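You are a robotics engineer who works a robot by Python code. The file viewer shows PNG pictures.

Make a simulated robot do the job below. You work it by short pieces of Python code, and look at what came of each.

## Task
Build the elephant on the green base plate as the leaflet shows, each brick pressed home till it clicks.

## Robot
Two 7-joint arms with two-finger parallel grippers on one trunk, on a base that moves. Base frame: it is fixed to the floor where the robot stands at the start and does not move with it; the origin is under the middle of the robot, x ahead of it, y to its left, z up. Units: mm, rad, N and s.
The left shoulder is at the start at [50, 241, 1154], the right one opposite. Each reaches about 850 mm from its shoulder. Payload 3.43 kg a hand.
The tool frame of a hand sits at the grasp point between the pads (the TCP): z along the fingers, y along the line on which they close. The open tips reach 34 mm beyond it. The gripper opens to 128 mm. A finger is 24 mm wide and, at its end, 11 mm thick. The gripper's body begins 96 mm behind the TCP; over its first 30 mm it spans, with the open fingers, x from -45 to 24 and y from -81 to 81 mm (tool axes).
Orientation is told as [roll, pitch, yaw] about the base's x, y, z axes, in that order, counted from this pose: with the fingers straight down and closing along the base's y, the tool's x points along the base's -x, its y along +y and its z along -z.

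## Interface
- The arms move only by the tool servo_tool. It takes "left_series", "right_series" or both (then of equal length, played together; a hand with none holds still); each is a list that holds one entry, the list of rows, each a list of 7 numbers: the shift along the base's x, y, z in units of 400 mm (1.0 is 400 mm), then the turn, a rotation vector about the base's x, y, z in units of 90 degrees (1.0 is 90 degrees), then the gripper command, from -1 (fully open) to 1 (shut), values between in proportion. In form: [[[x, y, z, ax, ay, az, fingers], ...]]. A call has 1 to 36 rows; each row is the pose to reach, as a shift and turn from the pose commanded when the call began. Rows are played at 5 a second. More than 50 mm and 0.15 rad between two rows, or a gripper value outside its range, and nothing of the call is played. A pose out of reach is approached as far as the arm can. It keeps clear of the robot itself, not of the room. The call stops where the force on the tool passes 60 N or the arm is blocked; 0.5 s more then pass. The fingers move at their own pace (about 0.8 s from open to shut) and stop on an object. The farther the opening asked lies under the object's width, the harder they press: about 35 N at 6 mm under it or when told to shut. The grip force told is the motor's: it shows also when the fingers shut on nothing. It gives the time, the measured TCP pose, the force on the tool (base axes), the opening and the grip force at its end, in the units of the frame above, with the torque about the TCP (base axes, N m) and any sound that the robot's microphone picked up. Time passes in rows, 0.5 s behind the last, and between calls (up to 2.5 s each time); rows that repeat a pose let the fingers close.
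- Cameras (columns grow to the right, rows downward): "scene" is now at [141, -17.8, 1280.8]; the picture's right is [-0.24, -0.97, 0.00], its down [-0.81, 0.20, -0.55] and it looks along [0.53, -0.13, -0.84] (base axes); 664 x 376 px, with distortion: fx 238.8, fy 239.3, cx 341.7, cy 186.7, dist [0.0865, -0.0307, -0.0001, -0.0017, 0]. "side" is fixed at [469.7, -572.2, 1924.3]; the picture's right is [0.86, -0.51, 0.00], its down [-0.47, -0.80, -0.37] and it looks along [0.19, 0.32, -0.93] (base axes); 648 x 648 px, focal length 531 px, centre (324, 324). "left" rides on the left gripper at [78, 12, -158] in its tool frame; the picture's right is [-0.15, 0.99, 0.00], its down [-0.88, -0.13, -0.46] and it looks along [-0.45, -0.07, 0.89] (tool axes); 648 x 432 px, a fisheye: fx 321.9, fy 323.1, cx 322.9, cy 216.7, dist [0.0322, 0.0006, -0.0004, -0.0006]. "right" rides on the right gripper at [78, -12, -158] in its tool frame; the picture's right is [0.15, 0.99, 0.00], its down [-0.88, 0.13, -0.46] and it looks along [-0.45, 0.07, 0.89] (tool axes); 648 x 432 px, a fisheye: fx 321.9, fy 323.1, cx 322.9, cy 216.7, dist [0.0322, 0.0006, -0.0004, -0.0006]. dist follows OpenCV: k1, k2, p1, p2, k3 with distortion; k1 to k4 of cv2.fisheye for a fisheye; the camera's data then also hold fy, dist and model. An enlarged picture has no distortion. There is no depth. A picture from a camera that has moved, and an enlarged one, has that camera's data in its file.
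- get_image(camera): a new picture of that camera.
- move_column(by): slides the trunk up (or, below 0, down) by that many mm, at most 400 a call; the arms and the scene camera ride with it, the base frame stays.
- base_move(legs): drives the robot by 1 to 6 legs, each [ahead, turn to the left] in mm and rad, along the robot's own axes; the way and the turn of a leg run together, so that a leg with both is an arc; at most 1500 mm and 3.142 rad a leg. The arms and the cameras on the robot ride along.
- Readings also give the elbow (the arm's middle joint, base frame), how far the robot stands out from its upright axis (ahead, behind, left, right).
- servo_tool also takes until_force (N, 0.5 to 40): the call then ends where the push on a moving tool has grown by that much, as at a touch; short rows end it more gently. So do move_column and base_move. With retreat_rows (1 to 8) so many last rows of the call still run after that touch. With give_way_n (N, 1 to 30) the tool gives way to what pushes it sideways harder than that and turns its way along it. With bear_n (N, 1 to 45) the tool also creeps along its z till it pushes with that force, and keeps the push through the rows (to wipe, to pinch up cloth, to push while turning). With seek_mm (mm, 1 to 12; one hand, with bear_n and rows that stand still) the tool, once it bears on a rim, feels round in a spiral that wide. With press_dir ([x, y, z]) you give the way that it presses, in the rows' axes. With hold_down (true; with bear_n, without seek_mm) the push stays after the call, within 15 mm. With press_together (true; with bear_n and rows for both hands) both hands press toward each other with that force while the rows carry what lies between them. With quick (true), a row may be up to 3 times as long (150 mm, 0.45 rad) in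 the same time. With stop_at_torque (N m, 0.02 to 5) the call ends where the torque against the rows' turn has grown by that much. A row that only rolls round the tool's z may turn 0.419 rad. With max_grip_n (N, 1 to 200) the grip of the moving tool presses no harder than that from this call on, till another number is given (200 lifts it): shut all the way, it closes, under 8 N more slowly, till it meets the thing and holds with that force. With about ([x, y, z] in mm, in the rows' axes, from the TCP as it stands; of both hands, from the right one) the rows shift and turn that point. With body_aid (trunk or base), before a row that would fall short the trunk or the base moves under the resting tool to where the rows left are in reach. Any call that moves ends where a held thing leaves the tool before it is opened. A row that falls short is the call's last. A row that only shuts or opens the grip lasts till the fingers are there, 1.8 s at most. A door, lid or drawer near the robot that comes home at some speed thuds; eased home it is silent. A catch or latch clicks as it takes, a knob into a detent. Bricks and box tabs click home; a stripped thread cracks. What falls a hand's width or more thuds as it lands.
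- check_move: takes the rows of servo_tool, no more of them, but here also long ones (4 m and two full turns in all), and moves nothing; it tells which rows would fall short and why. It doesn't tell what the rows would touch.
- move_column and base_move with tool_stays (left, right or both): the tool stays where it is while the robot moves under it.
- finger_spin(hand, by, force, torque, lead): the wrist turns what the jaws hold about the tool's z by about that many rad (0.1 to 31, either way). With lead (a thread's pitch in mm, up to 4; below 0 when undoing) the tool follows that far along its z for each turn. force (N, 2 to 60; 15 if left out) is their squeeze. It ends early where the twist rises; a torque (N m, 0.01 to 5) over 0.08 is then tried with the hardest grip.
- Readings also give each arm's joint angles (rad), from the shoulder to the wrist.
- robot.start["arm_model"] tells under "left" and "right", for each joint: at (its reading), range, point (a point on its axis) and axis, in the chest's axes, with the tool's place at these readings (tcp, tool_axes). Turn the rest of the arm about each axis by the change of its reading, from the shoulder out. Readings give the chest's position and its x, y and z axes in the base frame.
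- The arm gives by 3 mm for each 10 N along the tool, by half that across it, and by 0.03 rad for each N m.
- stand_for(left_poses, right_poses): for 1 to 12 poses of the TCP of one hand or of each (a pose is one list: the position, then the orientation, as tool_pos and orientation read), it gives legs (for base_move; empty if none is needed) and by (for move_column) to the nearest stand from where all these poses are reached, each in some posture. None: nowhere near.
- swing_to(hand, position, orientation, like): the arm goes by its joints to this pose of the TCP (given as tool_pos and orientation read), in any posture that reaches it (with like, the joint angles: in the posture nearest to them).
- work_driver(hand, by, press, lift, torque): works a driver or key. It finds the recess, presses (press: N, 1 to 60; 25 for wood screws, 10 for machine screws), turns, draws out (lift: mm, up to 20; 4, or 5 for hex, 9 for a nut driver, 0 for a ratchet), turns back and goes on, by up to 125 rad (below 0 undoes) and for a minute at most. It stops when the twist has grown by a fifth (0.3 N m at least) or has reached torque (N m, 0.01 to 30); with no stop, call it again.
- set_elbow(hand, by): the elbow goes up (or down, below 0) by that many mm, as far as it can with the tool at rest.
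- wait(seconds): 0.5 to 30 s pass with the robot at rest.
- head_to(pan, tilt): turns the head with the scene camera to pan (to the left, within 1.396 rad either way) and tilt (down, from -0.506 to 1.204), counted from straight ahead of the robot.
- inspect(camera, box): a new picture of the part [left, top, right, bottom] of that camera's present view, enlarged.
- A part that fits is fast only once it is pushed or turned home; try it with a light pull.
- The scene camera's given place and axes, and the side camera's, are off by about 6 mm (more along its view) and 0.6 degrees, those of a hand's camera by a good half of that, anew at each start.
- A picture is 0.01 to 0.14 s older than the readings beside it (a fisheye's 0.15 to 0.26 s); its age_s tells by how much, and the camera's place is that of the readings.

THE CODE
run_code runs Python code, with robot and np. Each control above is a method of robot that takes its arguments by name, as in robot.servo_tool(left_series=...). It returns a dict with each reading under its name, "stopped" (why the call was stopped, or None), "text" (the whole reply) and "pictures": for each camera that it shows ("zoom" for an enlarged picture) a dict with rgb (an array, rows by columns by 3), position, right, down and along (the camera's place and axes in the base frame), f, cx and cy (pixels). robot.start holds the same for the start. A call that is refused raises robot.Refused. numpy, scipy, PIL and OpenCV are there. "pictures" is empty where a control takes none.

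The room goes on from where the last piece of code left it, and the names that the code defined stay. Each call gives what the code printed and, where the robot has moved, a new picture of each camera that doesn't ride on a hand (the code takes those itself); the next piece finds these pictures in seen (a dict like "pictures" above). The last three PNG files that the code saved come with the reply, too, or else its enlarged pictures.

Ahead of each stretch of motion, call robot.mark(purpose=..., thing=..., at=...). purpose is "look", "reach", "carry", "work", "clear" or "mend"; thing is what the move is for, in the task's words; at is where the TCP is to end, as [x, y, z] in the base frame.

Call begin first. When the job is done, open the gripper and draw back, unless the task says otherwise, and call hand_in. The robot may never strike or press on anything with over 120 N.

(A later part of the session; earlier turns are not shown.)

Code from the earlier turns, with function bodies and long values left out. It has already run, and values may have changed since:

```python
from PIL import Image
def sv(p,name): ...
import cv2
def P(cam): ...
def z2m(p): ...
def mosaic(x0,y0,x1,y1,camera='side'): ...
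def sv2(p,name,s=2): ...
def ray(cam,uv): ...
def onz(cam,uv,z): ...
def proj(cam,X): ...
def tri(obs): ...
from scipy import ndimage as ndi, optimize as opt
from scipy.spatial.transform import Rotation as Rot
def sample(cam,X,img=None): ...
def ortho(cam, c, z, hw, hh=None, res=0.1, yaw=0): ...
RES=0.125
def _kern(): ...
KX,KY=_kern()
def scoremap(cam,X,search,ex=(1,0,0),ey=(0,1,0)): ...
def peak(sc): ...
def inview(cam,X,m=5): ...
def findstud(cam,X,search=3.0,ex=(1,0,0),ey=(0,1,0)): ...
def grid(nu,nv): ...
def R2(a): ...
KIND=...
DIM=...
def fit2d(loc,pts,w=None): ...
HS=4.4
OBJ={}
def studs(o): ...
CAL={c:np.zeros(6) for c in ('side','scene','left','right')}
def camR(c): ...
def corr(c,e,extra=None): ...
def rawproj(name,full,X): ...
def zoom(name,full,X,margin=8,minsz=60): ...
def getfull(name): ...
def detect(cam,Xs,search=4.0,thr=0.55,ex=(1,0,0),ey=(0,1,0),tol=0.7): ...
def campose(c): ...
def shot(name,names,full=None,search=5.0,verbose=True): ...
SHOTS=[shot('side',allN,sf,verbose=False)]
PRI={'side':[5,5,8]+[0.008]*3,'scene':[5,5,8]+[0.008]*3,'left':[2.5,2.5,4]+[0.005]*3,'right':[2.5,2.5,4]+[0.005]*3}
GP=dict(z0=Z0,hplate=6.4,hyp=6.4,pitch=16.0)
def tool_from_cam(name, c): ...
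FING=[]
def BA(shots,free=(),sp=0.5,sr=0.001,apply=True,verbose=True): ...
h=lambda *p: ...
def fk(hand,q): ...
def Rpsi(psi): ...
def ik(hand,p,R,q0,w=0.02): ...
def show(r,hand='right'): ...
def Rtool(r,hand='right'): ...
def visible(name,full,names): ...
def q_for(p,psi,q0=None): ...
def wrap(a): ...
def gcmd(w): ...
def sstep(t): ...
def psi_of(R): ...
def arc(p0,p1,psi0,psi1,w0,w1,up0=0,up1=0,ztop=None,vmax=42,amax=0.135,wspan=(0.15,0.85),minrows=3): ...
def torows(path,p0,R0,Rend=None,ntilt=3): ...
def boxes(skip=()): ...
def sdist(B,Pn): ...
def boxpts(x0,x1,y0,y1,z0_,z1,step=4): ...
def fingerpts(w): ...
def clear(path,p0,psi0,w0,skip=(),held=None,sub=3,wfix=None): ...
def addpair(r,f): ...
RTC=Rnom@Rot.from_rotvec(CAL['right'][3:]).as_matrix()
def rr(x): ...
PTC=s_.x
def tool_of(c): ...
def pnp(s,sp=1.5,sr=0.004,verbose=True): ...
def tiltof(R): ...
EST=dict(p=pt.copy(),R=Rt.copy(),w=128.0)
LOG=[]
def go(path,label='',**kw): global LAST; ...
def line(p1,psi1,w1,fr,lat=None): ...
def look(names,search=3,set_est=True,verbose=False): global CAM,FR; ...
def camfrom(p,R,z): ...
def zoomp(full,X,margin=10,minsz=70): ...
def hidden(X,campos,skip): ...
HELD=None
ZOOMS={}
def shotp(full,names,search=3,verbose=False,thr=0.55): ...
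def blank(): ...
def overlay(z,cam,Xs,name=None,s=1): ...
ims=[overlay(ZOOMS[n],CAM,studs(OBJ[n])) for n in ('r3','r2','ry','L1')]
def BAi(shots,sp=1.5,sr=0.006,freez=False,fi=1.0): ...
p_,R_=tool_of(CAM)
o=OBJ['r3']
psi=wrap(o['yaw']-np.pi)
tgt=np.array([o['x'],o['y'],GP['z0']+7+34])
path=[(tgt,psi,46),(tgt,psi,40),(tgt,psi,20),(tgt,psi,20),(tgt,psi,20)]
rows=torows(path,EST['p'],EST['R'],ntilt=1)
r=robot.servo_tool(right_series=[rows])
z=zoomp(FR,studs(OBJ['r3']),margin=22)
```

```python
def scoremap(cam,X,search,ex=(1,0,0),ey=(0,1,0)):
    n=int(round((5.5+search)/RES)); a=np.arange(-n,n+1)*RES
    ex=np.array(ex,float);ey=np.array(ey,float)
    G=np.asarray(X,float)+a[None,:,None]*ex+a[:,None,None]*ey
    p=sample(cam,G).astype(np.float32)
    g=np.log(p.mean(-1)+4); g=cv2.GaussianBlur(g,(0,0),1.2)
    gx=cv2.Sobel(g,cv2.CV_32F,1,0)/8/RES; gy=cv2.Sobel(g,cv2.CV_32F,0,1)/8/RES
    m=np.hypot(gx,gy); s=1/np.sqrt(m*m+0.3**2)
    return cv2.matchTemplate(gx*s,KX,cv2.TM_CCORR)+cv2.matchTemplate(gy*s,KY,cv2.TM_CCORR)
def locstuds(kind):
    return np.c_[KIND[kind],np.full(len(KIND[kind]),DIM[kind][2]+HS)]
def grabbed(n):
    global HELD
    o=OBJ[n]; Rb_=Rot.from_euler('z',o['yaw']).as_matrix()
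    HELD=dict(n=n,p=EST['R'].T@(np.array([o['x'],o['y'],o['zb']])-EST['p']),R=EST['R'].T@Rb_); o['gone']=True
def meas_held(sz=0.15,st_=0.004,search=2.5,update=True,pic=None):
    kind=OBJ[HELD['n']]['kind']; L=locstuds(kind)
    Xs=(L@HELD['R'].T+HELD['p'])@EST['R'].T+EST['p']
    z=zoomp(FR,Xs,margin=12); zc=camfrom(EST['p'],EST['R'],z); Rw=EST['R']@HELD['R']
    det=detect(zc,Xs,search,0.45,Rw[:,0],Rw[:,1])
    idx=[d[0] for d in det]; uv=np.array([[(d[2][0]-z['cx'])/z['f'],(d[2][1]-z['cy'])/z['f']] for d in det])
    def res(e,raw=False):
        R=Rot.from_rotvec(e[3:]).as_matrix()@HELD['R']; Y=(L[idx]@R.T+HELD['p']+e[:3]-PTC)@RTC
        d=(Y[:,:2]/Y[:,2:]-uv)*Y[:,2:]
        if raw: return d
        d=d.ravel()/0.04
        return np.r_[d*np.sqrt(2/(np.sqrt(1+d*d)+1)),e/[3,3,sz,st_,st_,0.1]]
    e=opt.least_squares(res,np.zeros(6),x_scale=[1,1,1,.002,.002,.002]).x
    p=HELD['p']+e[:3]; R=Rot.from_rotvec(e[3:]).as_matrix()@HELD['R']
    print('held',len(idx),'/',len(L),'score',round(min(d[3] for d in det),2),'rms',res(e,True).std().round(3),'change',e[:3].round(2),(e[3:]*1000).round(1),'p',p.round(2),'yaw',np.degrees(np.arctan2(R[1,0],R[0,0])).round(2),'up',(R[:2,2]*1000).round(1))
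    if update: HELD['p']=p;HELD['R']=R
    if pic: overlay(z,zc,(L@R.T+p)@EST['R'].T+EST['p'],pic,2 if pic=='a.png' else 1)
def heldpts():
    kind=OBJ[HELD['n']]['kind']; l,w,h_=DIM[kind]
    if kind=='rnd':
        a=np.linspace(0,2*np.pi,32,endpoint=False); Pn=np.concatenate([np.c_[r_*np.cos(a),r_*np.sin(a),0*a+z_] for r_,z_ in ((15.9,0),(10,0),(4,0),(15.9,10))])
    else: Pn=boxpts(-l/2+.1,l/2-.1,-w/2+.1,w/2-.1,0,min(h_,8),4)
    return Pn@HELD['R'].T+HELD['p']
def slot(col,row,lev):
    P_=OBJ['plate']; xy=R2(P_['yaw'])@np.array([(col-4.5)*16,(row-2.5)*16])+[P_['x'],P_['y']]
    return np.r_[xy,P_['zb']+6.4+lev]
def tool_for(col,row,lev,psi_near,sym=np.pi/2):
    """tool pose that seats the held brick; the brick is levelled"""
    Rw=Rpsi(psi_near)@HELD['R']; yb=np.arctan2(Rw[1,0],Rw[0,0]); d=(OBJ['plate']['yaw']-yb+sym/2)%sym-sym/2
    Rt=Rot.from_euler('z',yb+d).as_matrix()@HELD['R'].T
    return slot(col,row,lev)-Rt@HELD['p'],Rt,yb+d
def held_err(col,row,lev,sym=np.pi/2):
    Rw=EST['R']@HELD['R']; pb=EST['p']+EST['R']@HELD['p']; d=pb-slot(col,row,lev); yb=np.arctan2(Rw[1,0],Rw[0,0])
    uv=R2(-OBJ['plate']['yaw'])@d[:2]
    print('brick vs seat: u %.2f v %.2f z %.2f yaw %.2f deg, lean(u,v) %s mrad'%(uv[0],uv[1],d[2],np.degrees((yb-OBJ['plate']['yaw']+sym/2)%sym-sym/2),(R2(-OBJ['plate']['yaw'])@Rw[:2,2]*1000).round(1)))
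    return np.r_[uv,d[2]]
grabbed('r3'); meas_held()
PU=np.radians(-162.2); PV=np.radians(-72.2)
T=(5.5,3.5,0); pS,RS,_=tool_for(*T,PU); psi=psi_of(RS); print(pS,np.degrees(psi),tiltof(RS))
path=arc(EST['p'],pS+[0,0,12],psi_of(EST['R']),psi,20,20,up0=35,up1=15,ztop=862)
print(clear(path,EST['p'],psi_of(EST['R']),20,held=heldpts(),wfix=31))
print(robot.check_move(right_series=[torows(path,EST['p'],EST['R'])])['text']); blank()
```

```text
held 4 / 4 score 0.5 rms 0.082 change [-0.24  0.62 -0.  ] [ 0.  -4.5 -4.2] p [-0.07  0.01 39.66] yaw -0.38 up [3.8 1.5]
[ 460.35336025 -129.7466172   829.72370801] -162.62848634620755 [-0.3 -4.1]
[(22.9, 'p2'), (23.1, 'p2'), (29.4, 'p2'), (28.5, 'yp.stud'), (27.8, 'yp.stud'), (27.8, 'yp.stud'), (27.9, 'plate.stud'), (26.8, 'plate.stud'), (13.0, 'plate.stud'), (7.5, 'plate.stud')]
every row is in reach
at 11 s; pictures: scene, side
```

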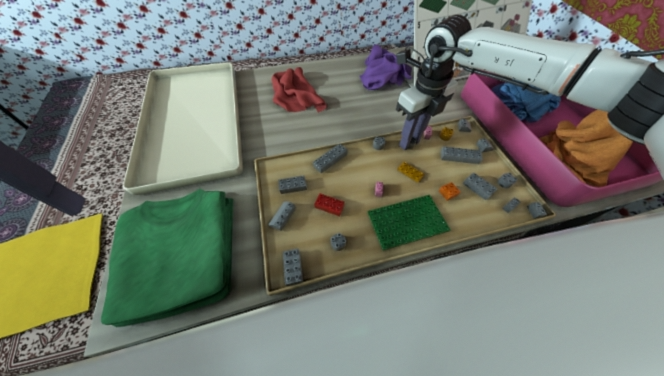

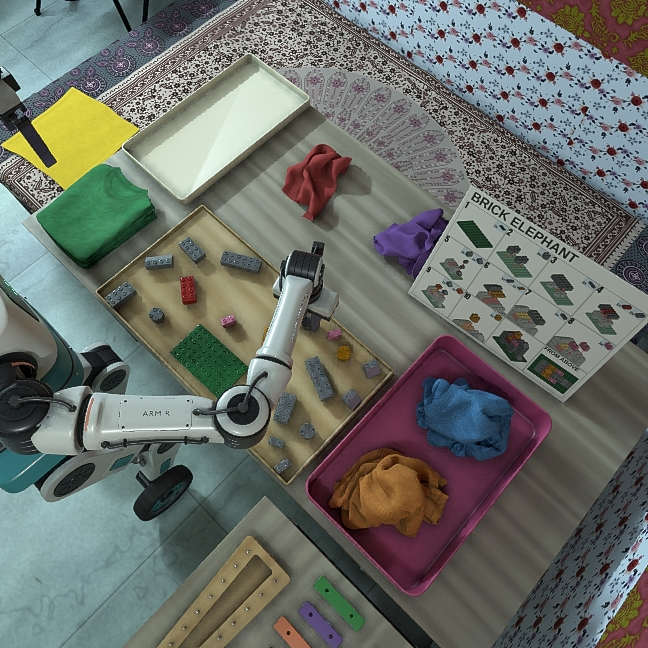

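```python
robot.mark(purpose='carry',thing='grey round brick (first leg)',at=pS.tolist())
r=go(path,'carry')
s=look(['plate','p1','yp','or','red','r1','gC'],search=5,verbose=True)
meas_held(pic='b.png'); held_err(*T); sv2(FR,'a.png')
```

```text
carry 10 rows time_s=13.7; stopped=None; tool_pos=[458.4, -133.6, 842.1]; orientation=[-0.002, 0.009, -2.835]; ft_force=[0.6, 0.9, -0.6]; torque=[0.0, 0.02, 0.02]; gripper_width=30.2; grasp_force=34.9; joint angles=[1.257, 1.103, -1.506, 2.262, -1.824, 1.489, 1.126]
  extra {"right joints allow a turn about the tool's z of": [1.92, -4.189]}
plate 19 / 19 [1.39 0.26] [0.28 0.22] 0.82
plate 13 / 13 [0.76 1.08] [0.38 0.22] 0.82
p1 2 / 2 [ 0.57 -0.31] [0.11 0.03] 0.89
yp 6 / 8 [-0.51  0.59] [0.11 0.15] 0.84
or 4 / 4 [-0.14  1.84] [0.1 0.1] 0.77
red 8 / 8 [ 1.63 -1.23] [0.09 0.22] 0.67
r1 4 / 4 [ 2.31 -0.49] [0.07 0.08] 0.79
gC 8 / 8 [-0.7   2.67] [0.15 0.19] 0.6
pnp n 64 rms 0.048 e [1.78 3.54 2.28] [-4.5  1.8 -0.2] {'plate': (32, [-0.01, 0.0]), 'p1': (2, [-0.05, -0.05]), 'yp': (6, [0.03, -0.03]), 'or': (4, [0.05, 0.04]), 'red': (8, [0.02, 0.03]), 'r1': (4, [0.0, -0.02]), 'gC': (8, [-0.03, -0.01])}
tool [ 460.05 -130.15  843.79] psi -162.36 tilt [-0.8 -2. ] | vs est [-0.3  -0.4   2.07] 0.26 | vs read [1.6 3.5 1.7]
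held 4 / 4 score 0.78 rms 0.099 change [-0.12  0.1   0.03] [ 0.3 -3.6  1.3] p [-0.19  0.11 39.69] yaw -0.31 up [7.4 1.8]
brick vs seat: u 0.39 v -0.62 z 14.04 yaw 0.19 deg, lean(u,v) [0.4 5.8] mrad
at 14 s; pictures: scene, side, b.png, a.png
```

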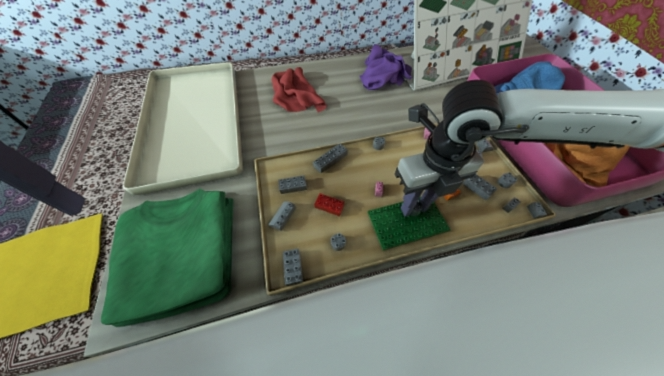

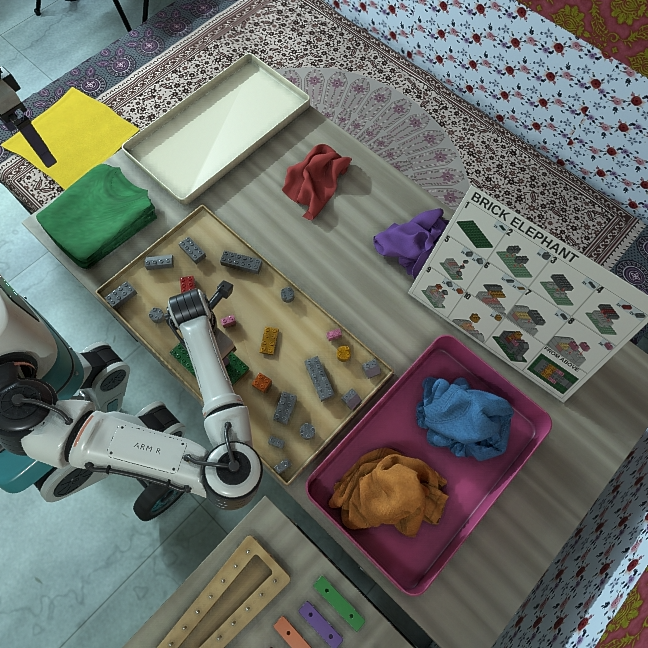

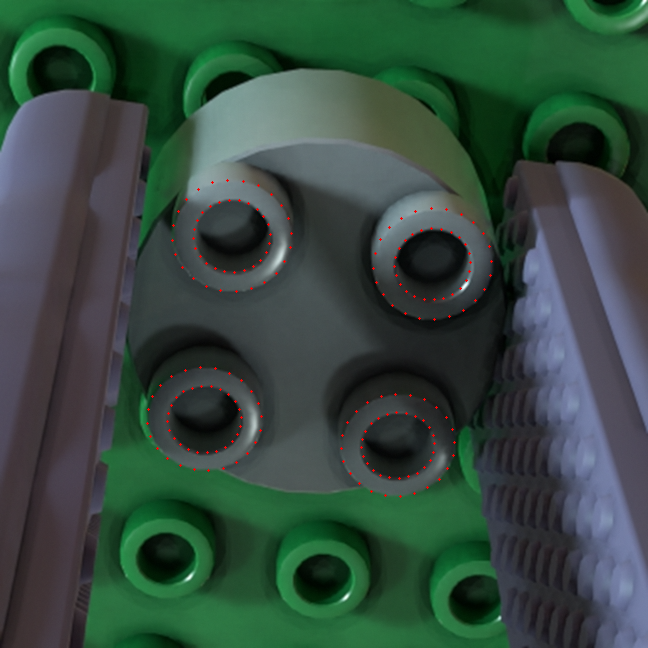

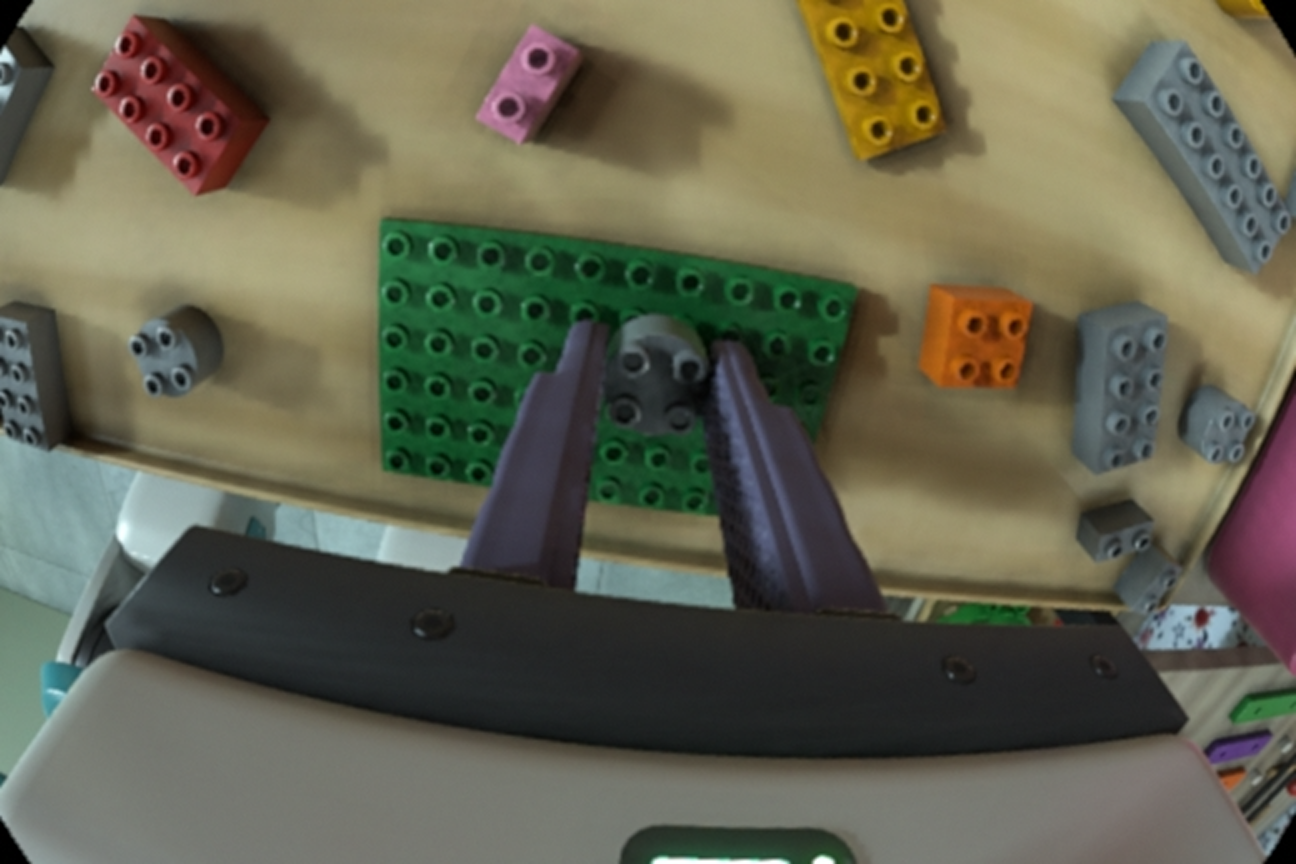

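```python
meas_held(sz=2,st_=0.1,update=False)
meas_held(sz=0.2,st_=0.1,update=False)
meas_held(sz=2,st_=0.002,update=False)
kind='rnd';L=locstuds(kind); Xs=(L@HELD['R'].T+HELD['p'])@EST['R'].T+EST['p']
z=zoomp(FR,Xs,margin=12); zc=camfrom(EST['p'],EST['R'],z)
det=detect(zc,Xs,2.5,0.45); print([((Y-Xs[i])@EST['R']).round(2) for i,Y,uv,s in det])
def boxoverlay(z,zc,kind,p,R,name=None,s=2,gain=1.6):
    im=np.clip(cv2.resize(np.asarray(z['rgb']),None,fx=s,fy=s,interpolation=cv2.INTER_CUBIC)*gain,0,255).astype(np.uint8)
    l,w,h_=DIM[kind]; a=np.linspace(0,2*np.pi,48,endpoint=False); Pn=[]
    for z_ in (0,h_):
        if kind=='rnd': Pn.append(np.c_[15.9*np.cos(a),15.9*np.sin(a),0*a+z_])
        else:
            t=np.linspace(-1,1,17); l2,w2=l/2-.1,w/2-.1
            Pn+= [np.c_[t*l2,0*t+sg*w2,0*t+z_] for sg in(-1,1)]+[np.c_[0*t+sg*l2,t*w2,0*t+z_] for sg in(-1,1)]
    for X in locstuds(kind):
        for rad in (3,4.65): Pn.append(X+np.c_[rad*np.cos(a[::3]),rad*np.sin(a[::3]),0*a[::3]])
    for uv in proj(zc,np.concatenate(Pn)@R.T+p): cv2.circle(im,tuple(int(v) for v in (uv*s-0.5).round()),2,(255,0,0),-1)
    if name: Image.fromarray(im).save(name)
    return im
_=boxoverlay(z,zc,'rnd',EST['p']+EST['R']@HELD['p'],EST['R']@HELD['R'],'a.png')
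```

```text
held 4 / 4 score 0.79 rms 0.027 change [-2.23  0.13  2.26] [  1.7 -55.5   0.9] p [-2.42  0.24 41.95] yaw -0.26 up [62.9  3.5]
held 4 / 4 score 0.78 rms 0.086 change [-0.67 -0.52  0.16] [ 21.9 -26.9   6.2] p [-0.86 -0.41 39.85] yaw 0.02 up [34.3 23.8]
held 4 / 4 score 0.78 rms 0.092 change [-0.35  0.05  0.82] [ 0.1 -1.1 -0.9] p [-0.53  0.15 40.51] yaw -0.37 up [8.6 1.8]
[array([-0.06, -0.1 , -0.  ]), array([0.01, 0.08, 0.  ]), array([ 0.13, -0.2 , -0.  ]), array([0.05, 0.08, 0.  ])]
at 14 s; pictures: a.png
```

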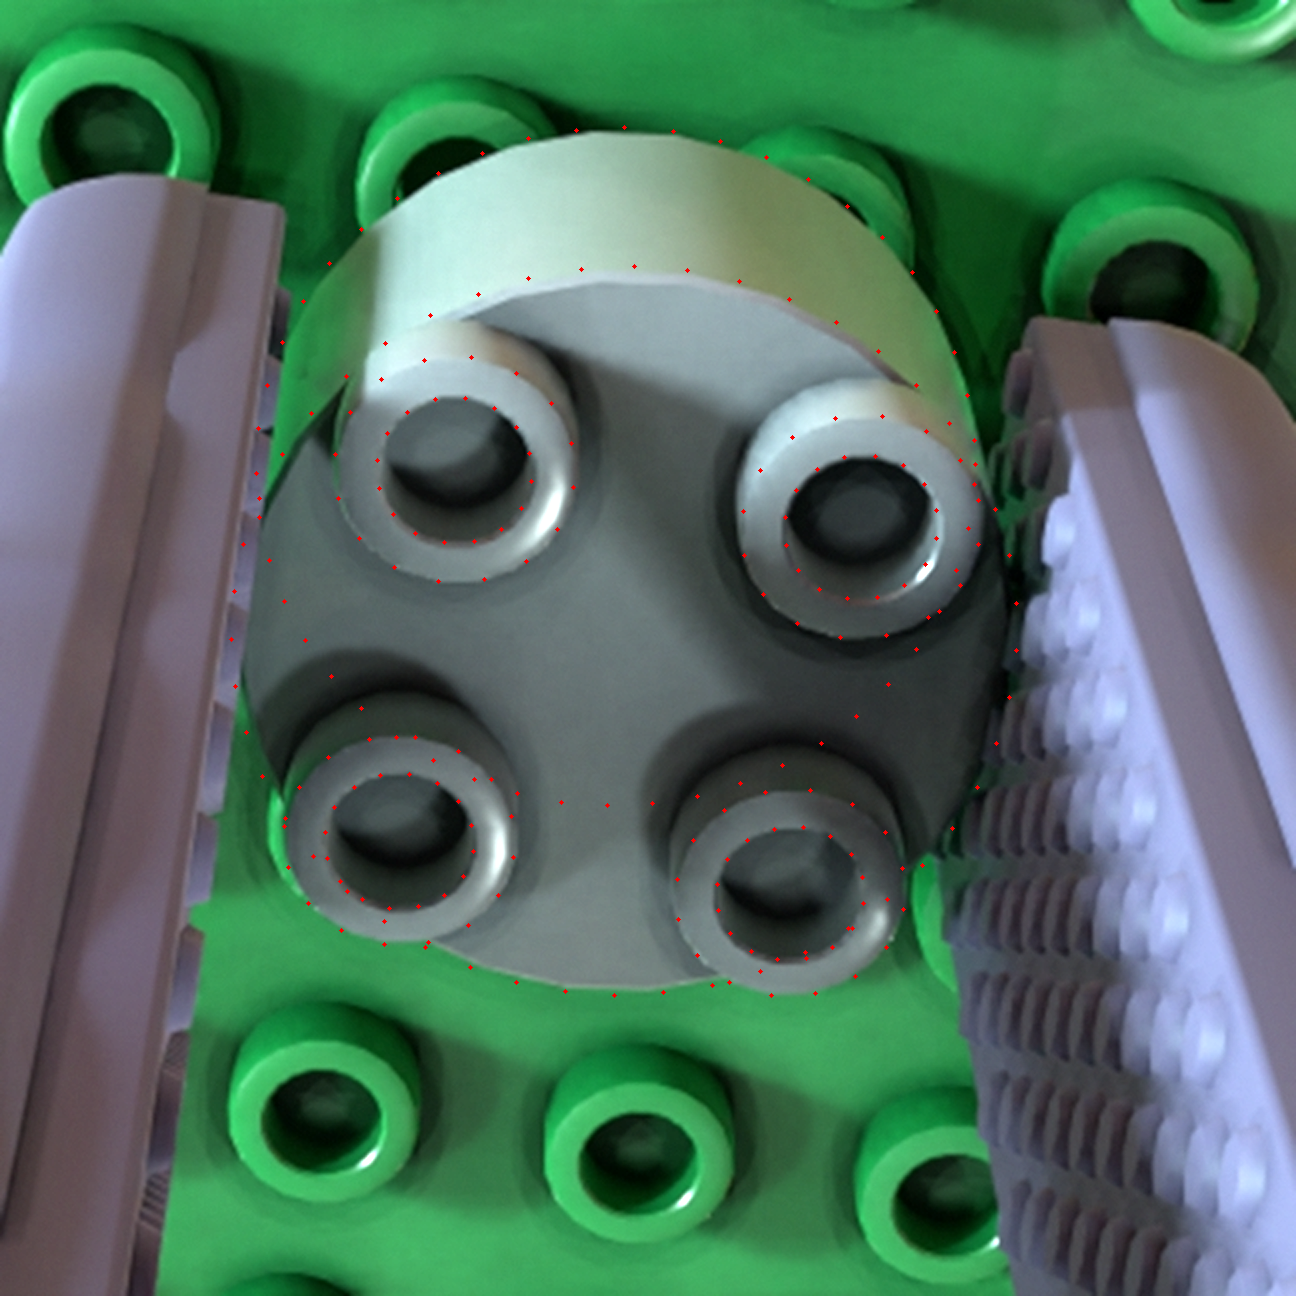

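```python
def set_up(up):
    L=locstuds(OBJ[HELD['n']]['kind']).mean(0); c=HELD['R']@L+HELD['p']
    a=HELD['R'][:,2]; b=np.array([up[0],up[1],-1.]); b/=np.linalg.norm(b)
    HELD['R']=Rot.from_rotvec(np.cross(a,b)).as_matrix()@HELD['R']; HELD['p']=c-HELD['R']@L
set_up([0,0.001]); meas_held(st_=0.0005,sz=0.05); held_err(*T)
def goto_rel(T,dz,psi_near,fr,lat=None,duv=(0,0),sym=np.pi/2,label='',w=None,**kw):
    pS,RS,_=tool_for(*T,psi_near,sym); psi=psi_of(RS); Rend=Rot.from_matrix(RS@Rpsi(psi).T).as_rotvec()
    tgt=pS+np.r_[R2(OBJ['plate']['yaw'])@np.array(duv,float),dz]
    return go(line(tgt,psi,EST['w'] if w is None else w,fr,lat),label,Rend=Rend,**kw)
r=goto_rel(T,5.8,PU,[0.45,0.85,1],[0.7,1,1],label='near')
s=look(['plate','p1','or','r1'],search=3)
meas_held(st_=0.0005,sz=0.05); held_err(*T); blank()
```

```text
held 4 / 4 score 0.79 rms 0.107 change [ 0.02 -0.02  0.  ] [ 0.  -0.1 -0.8] p [ 0.    0.11 39.69] yaw -0.36 up [0.1 1. ]
brick vs seat: u 0.38 v -0.43 z 14.04 yaw 0.24 deg, lean(u,v) [-0.4 -1.6] mrad
near 3 rows time_s=14.5; stopped=None; tool_pos=[459.5, -132.4, 833.6]; orientation=[-0.003, 0.01, -2.843]; ft_force=[-0.4, 1.1, 0.2]; torque=[0.0, 0.01, 0.0]; gripper_width=30.2; grasp_force=35.0; joint angles=[1.239, 1.094, -1.515, 2.251, -1.847, 1.475, 1.134]
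  extra {"right joints allow a turn about the tool's z of": [1.92, -4.189]}
pnp n 42 rms 0.04 e [2.27 3.58 1.11] [-4.2  1.5  1.1] {'plate': (32, [-0.01, 0.0]), 'p1': (2, [0.02, -0.0]), 'or': (4, [0.02, -0.01]), 'r1': (4, [0.02, -0.03])}
tool [ 460.53 -129.3   834.21] psi -162.85 tilt [ 0.4 -4.4] | vs est [ 0.13  0.35 -1.34] -0.25 | vs read [1.  3.1 0.6]
held 4 / 4 score 0.8 rms 0.101 change [-0.01 -0.01  0.  ] [ 0.  -0.1  0.3] p [-0.01  0.09 39.69] yaw -0.34 up [0.1 1. ]
brick vs seat: u -0.31 v 0.39 z 4.46 yaw -0.27 deg, lean(u,v) [ 0.1 -4.2] mrad
at 15 s; pictures: scene, side
```

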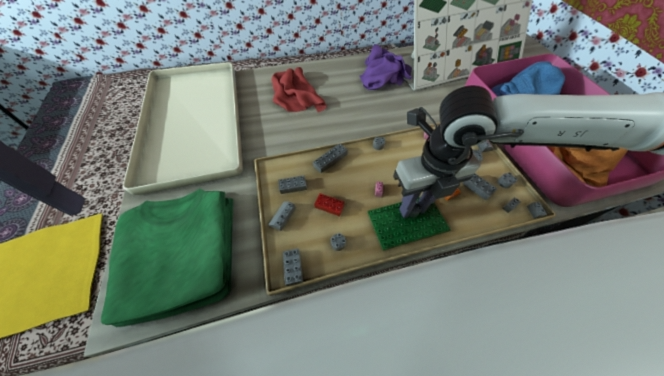

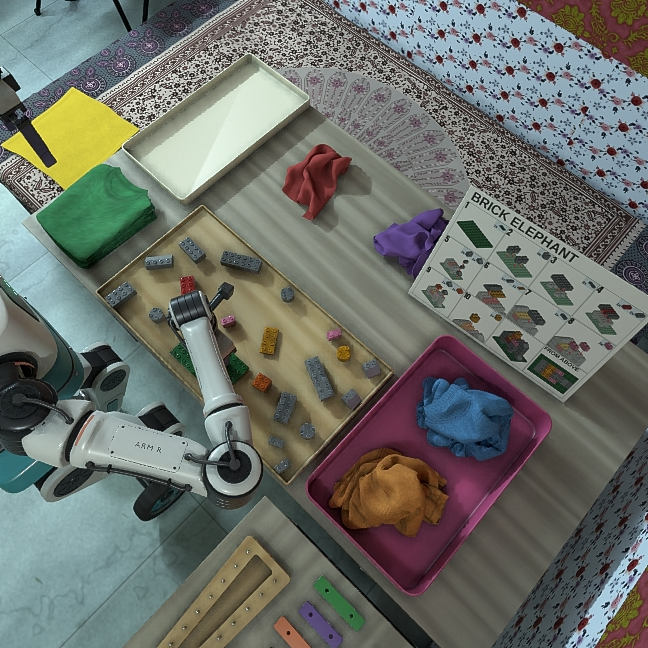

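```python
print(FR['age_s'])
r=robot.wait(seconds=0.5); LAST=r; show(r)
s=look(['plate','p1','or','r1'],search=3)
meas_held(st_=0.0005,sz=0.05); held_err(*T); blank()
```

```text
0.176
time_s=15.0; stopped=None; tool_pos=[459.3, -132.6, 833.7]; orientation=[-0.001, 0.008, -2.843]; ft_force=[0.0, 0.2, 0.1]; torque=[0.0, 0.0, -0.02]; gripper_width=30.2; grasp_force=34.8; joint angles=[1.239, 1.096, -1.515, 2.251, -1.845, 1.475, 1.134]
  extra {'left_mean force': [-0.03, 0.01, 0.14], 'right_mean force': [-0.23, -0.19, 0.0]}
pnp n 42 rms 0.205 e [2.15 2.82 0.66] [-2.5  1.8  2.4] {'plate': (32, [-0.01, 0.03]), 'p1': (2, [-0.06, -0.62]), 'or': (4, [0.07, -0.37]), 'r1': (4, [-0.03, -0.75])}
tool [ 460.25 -130.07  833.77] psi -162.78 tilt [ 1.6 -3.7] | vs est [-0.28 -0.78 -0.44] 0.08 | vs read [1.  2.5 0.1]
held 4 / 4 score 0.8 rms 0.1 change [-0.01  0.    0.  ] [ 0.  -0.1  0.4] p [-0.01  0.1  39.7 ] yaw -0.32 up [0.2 1. ]
brick vs seat: u 0.30 v -0.14 z 4.01 yaw -0.21 deg, lean(u,v) [ 1.4 -3.8] mrad
at 15 s; pictures: scene, side
```

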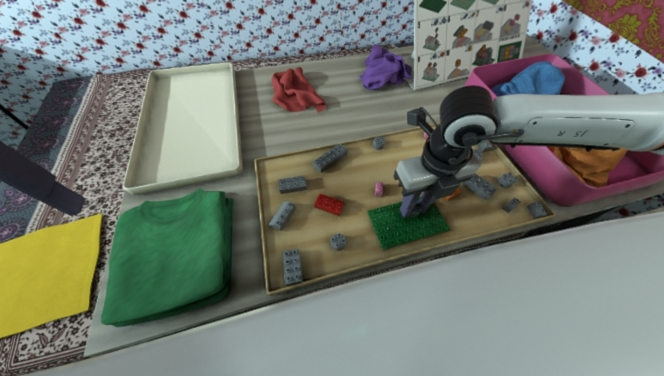

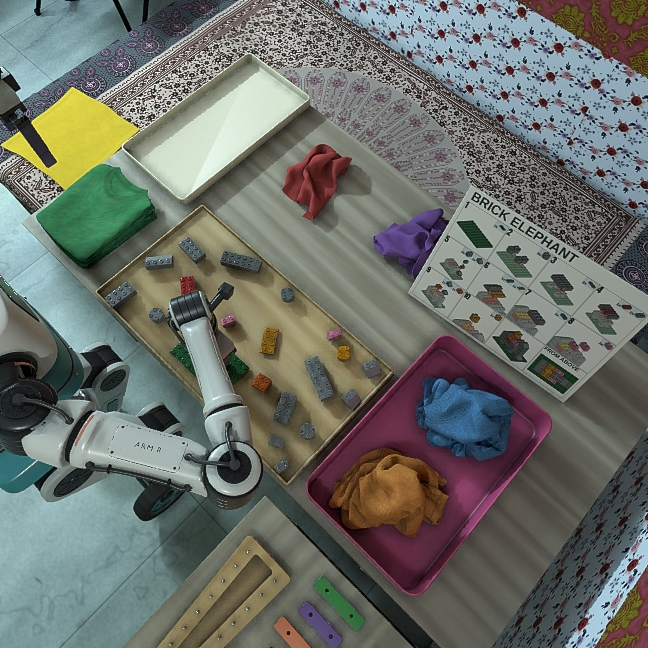

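```python
def sync():
    P_=OBJ['plate']
    for n,o in OBJ.items():
        if 'slot' in o:
            c,rw,lev,ry_=o['slot']; p=slot(c,rw,lev); o.update(x=p[0],y=p[1],zb=p[2],yaw=P_['yaw']+ry_)
def onplate(n): return n=='plate' or 'slot' in OBJ[n]
def pnp(s,sp=3.0,sr=0.004,verbose=True,spl=1.0):
    X0=np.array([studs(OBJ[o[0]])[o[1]] for o in s['obs']]); uv=np.array([o[2:4] for o in s['obs']]); m=np.array([onplate(o[0]) for o in s['obs']])
    P_=OBJ['plate']; c0=np.array([P_['x'],P_['y']])
    if (~m).sum()<3: spl=0.01
    def res(e,raw=False):
        X=X0.copy(); X[m,:2]=(X0[m,:2]-c0)@R2(e[8]).T+c0+e[6:8]
        c=corr(s['pose'],CAL[s['cam']],e[:6]); Y=X-c['position']; zc=Y@c['along']
        d=((np.c_[Y@c['right'],Y@c['down']]/zc[:,None]-uv)*zc[:,None])
        if raw: return d
        d=d.ravel()/0.05
        return np.r_[d*np.sqrt(2/(np.sqrt(1+d*d)+1)),e/([sp]*3+[sr]*3+[spl,spl,spl/80])]
    e=opt.least_squares(res,np.zeros(9),x_scale=[1,1,1,.002,.002,.002,1,1,.01]).x; d=res(e,True); s['extra']=e[:6]
    P_['x']+=e[6];P_['y']+=e[7];P_['yaw']+=e[8]; sync()
    if verbose:
        per={}
        for o,di in zip(s['obs'],d): per.setdefault(o[0],[]).append(di)
        print('pnp n',len(X0),'rms',d.std().round(3),'e',e[:3].round(1),(e[3:6]*1000).round(1),'plate moved',e[6:8].round(2),np.degrees(e[8]).round(2),' '.join(f"{k}:{len(v)}:{np.abs(np.mean(v,0)).max():.2f}" for k,v in per.items()))
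    return corr(s['pose'],CAL[s['cam']],e[:6])
s=look(['plate','p1','or','r1','red','yp'],search=3); held_err(*T)
robot.mark(purpose='work',thing='press the grey round brick home',at=(EST['p']-[0,0,4]).tolist())
psi=psi_of(EST['R']); Rend=Rot.from_matrix(EST['R']@Rpsi(psi).T).as_rotvec()
path=[(EST['p']-[0,0,d],psi,20) for d in np.arange(1,11)*1.2]
r=go(path,'press',Rend=Rend,until_force=18)
print(r['text'][:300]); print(r['text'][-300:])
s=look(['plate','p1','or','r1','red','yp'],search=4)
meas_held(st_=0.0005,sz=0.5); held_err(*T); blank()
```

```text
pnp n 56 rms 0.06 e [2.5 3.3 0.5] [-4.   1.5  1.5] plate moved [0.51 0.27] -0.07 plate:32:0.00 p1:2:0.07 or:4:0.05 r1:4:0.03 red:8:0.02 yp:6:0.01
tool [ 460.65 -129.76  833.64] psi -162.83 tilt [ 0.1 -4. ] | vs est [ 0.4   0.32 -0.13] -0.05 | vs read [ 1.3  2.8 -0.1]
brick vs seat: u 0.26 v -0.22 z 3.88 yaw -0.19 deg, lean(u,v) [-0.1 -3.6] mrad
press 10 rows time_s=17.5; stopped=stopped in row 10 (right hand): the force on the tool changed by as much as was asked; the commanded pose now lies on the row's line, as far along as the tool got; tool_pos=[459.6, -130.8, 830.2]; orientation=[-0.002, 0.008, -2.84]; ft_force=[0.1, 0.3, 1.2]; torque=[-0.04, -0.04, 0.02]; gripper_width=30.2; grasp_force=34.7; joint angles=[1.23, 1.091, -1.515, 2.246, -1.854, 1.475, 1.134]
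  extra {"right joints allow a turn about the tool's z of": [1.92, -4.189], 'stopped in row 10 (right hand)': "the force on the tool changed by as much as was asked; the commanded pose now lies on the row's line, as far along as the tool got"}
time_s: 17.5
left_tool_pos: [329.0, 419.6, 1044.0]
left_orientation: [-0.001, 0.0, 0.271]
left_ft_force: [0.1, -0.2, 0.1]
left_torque: [0.0, -0.02, 0.02]
left_gripper_width: 127.9
left_grasp_force: 0.0
left_joint angles: [1.997, 1.257, -1.607, 2.068, -1.272, 1.827, -2.292]
left_elbow: [77.5, 561.7, 
position: [68.3, 10.9, 1152.3]
chest axes: [[0.964, 0.2661, 0.0], [-0.2661, 0.964, 0.0], [0.0, 0.0, 1.0]]
head pan, tilt: [-0.246, 0.995]
stopped in row 10 (right hand): the force on the tool changed by as much as was asked; the commanded pose now lies on the row's line, as far along as the tool got
pnp n 56 rms 0.055 e [2.  2.2 0.6] [-4.8  1.1  0.6] plate moved [ 0.52 -0.06] -0.17 plate:32:0.00 p1:2:0.06 or:4:0.03 r1:4:0.03 red:8:0.07 yp:6:0.01
tool [ 461.23 -129.57  830.95] psi -162.81 tilt [-2.4 -3.4] | vs est [ 0.28 -1.61  0.81] -0.16 | vs read [1.6 1.2 0.7]
held 4 / 4 score 0.81 rms 0.098 change [-0.06  0.    0.12] [ 0.  -0.1 -0.4] p [-0.07  0.1  39.82] yaw -0.34 up [0.3 1. ]
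brick vs seat: u 0.08 v -0.14 z 1.07 yaw 0.01 deg, lean(u,v) [-2.3 -2.3] mrad
at 17 s; pictures: scene, side
```

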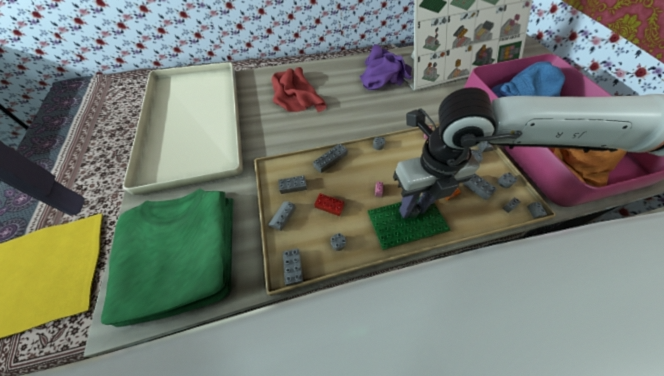

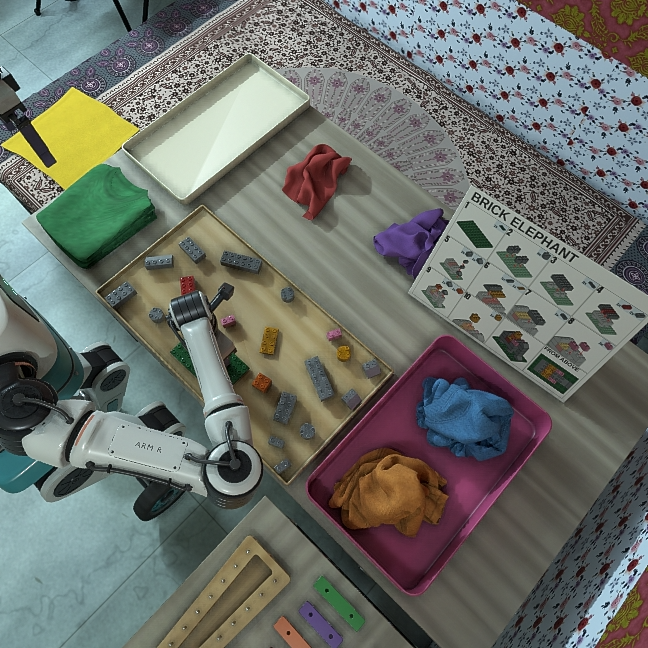

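```python
def press(F,n=5,label='press',**kw):
    global LAST
    rows=[[0,0,0,0,0,0,gcmd(EST['w'])]]*n
    r=robot.servo_tool(right_series=[rows],bear_n=F,**kw); prev=LAST; LAST=r
    EST['p']=EST['p']+np.array(r['right_tool_pos'])-np.array(prev['right_tool_pos'])
    print(label,end=' '); show(r); LOG.append((label,r['text'])); return r
r=press(32)
print(r['text'][-500:])
s=look(['plate','p1','or','r1','red','yp'],search=4)
meas_held(st_=0.0005,sz=0.5); held_err(*T); blank()
```

```text
press time_s=18.6; stopped=None; tool_pos=[459.6, -130.7, 830.1]; orientation=[-0.002, 0.008, -2.84]; ft_force=[-2.0, -4.8, 33.3]; torque=[-0.14, 0.31, -0.02]; gripper_width=30.2; grasp_force=34.9; joint angles=[1.225, 1.089, -1.511, 2.239, -1.854, 1.473, 1.129]
  extra {'left_mean force': [0.06, -0.18, 0.13], 'right_mean force': [-1.88, -3.89, 24.93], "right joints allow a turn about the tool's z of": [1.92, -4.189]}
gripper_width: 30.2
right_grasp_force: 34.9
right_joint angles: [1.225, 1.089, -1.511, 2.239, -1.854, 1.473, 1.129]
right_elbow: [399.3, -424.2, 1102.2]
right joints allow a turn about the tool's z of: [1.92, -4.189]
trunk travel left (down, up): [-324.0, 77.0]
robot x, y, heading: [69.4, 5.6, 0.268]
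stands out: [438.0, 280.0, 594.0, 565.0]
chest position: [66.6, 10.7, 1153.4]
chest axes: [[0.964, 0.2659, 0.0022], [-0.2659, 0.964, -0.0009], [-0.0023, 0.0003, 1.0]]
head pan, tilt: [-0.246, 0.995]
pnp n 56 rms 0.055 e [1.6 2.3 0.6] [-4.9  0.9  0.7] plate moved [-0.41 -0.01] 0.0 plate:32:0.00 p1:2:0.02 or:4:0.00 r1:4:0.04 red:8:0.05 yp:6:0.00
tool [ 460.81 -129.51  830.87] psi -162.79 tilt [-3.  -3.9] | vs est [-0.42 -0.05  0.02] 0.03 | vs read [1.2 1.2 0.8]
held 4 / 4 score 0.81 rms 0.097 change [-0.05  0.02  0.1 ] [ 0.  -0.1 -0.1] p [-0.12  0.12 39.92] yaw -0.35 up [0.3 1. ]
brick vs seat: u 0.06 v -0.16 z 0.88 yaw 0.04 deg, lean(u,v) [-3.  -2.5] mrad
at 19 s; pictures: scene, side
```

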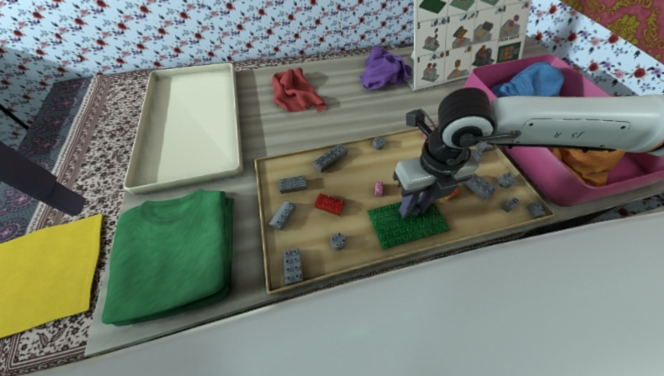

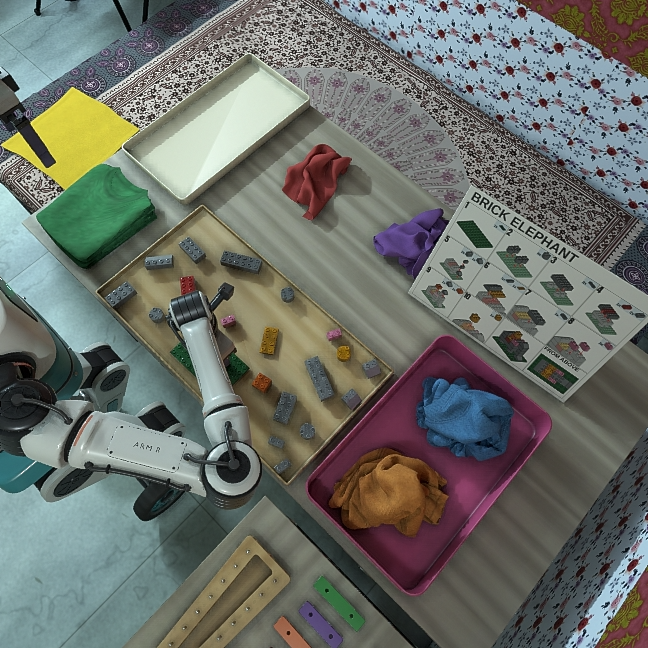

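```python
def zoom_at(cam,X,half=30,s=2,name=None,gain=1.5):
    f=getfull(cam); z=zoom(cam,f,np.atleast_2d(X),margin=half,minsz=20)
    im=np.clip(cv2.resize(np.asarray(z['rgb']),None,fx=s,fy=s,interpolation=cv2.INTER_CUBIC)*gain,0,255).astype(np.uint8)
    if name: Image.fromarray(im).save(name)
    return z,im
pb=EST['p']+EST['R']@HELD['p']
zs,_=zoom_at('scene',pb+[0,0,8],name='a.png')
zl,_=zoom_at('left',pb+[0,0,8],name='b.png')
kind='rnd';L=locstuds(kind); Xs=(L@HELD['R'].T+HELD['p'])@EST['R'].T+EST['p']
z=zoomp(FR,Xs,margin=18); zc=camfrom(EST['p'],EST['R'],z)
_=boxoverlay(z,zc,'rnd',slot(*T),Rot.from_euler('z',OBJ['plate']['yaw']).as_matrix(),'c.png')
print([l for l in LOG[-1][1].split('\n') if not l.startswith('left')])
```

```text
['time_s: 18.6', 'right_tool_pos: [459.6, -130.7, 830.1]', 'right_orientation: [-0.002, 0.008, -2.84]', 'right_ft_force: [-2.0, -4.8, 33.3]', 'right_mean force: [-1.88, -3.89, 24.93]', 'right_torque: [-0.14, 0.31, -0.02]', 'right_gripper_width: 30.2', 'right_grasp_force: 34.9', 'right_joint angles: [1.225, 1.089, -1.511, 2.239, -1.854, 1.473, 1.129]', 'right_elbow: [399.3, -424.2, 1102.2]', "right joints allow a turn about the tool's z of: [1.92, -4.189]", 'trunk travel left (down, up): [-324.0, 77.0]', 'robot x, y, heading: [69.4, 5.6, 0.268]', 'stands out: [438.0, 280.0, 594.0, 565.0]', 'chest position: [66.6, 10.7, 1153.4]', 'chest axes: [[0.964, 0.2659, 0.0022], [-0.2659, 0.964, -0.0009], [-0.0023, 0.0003, 1.0]]', 'head pan, tilt: [-0.246, 0.995]']
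at 19 s; pictures: a.png, b.png, c.png
```

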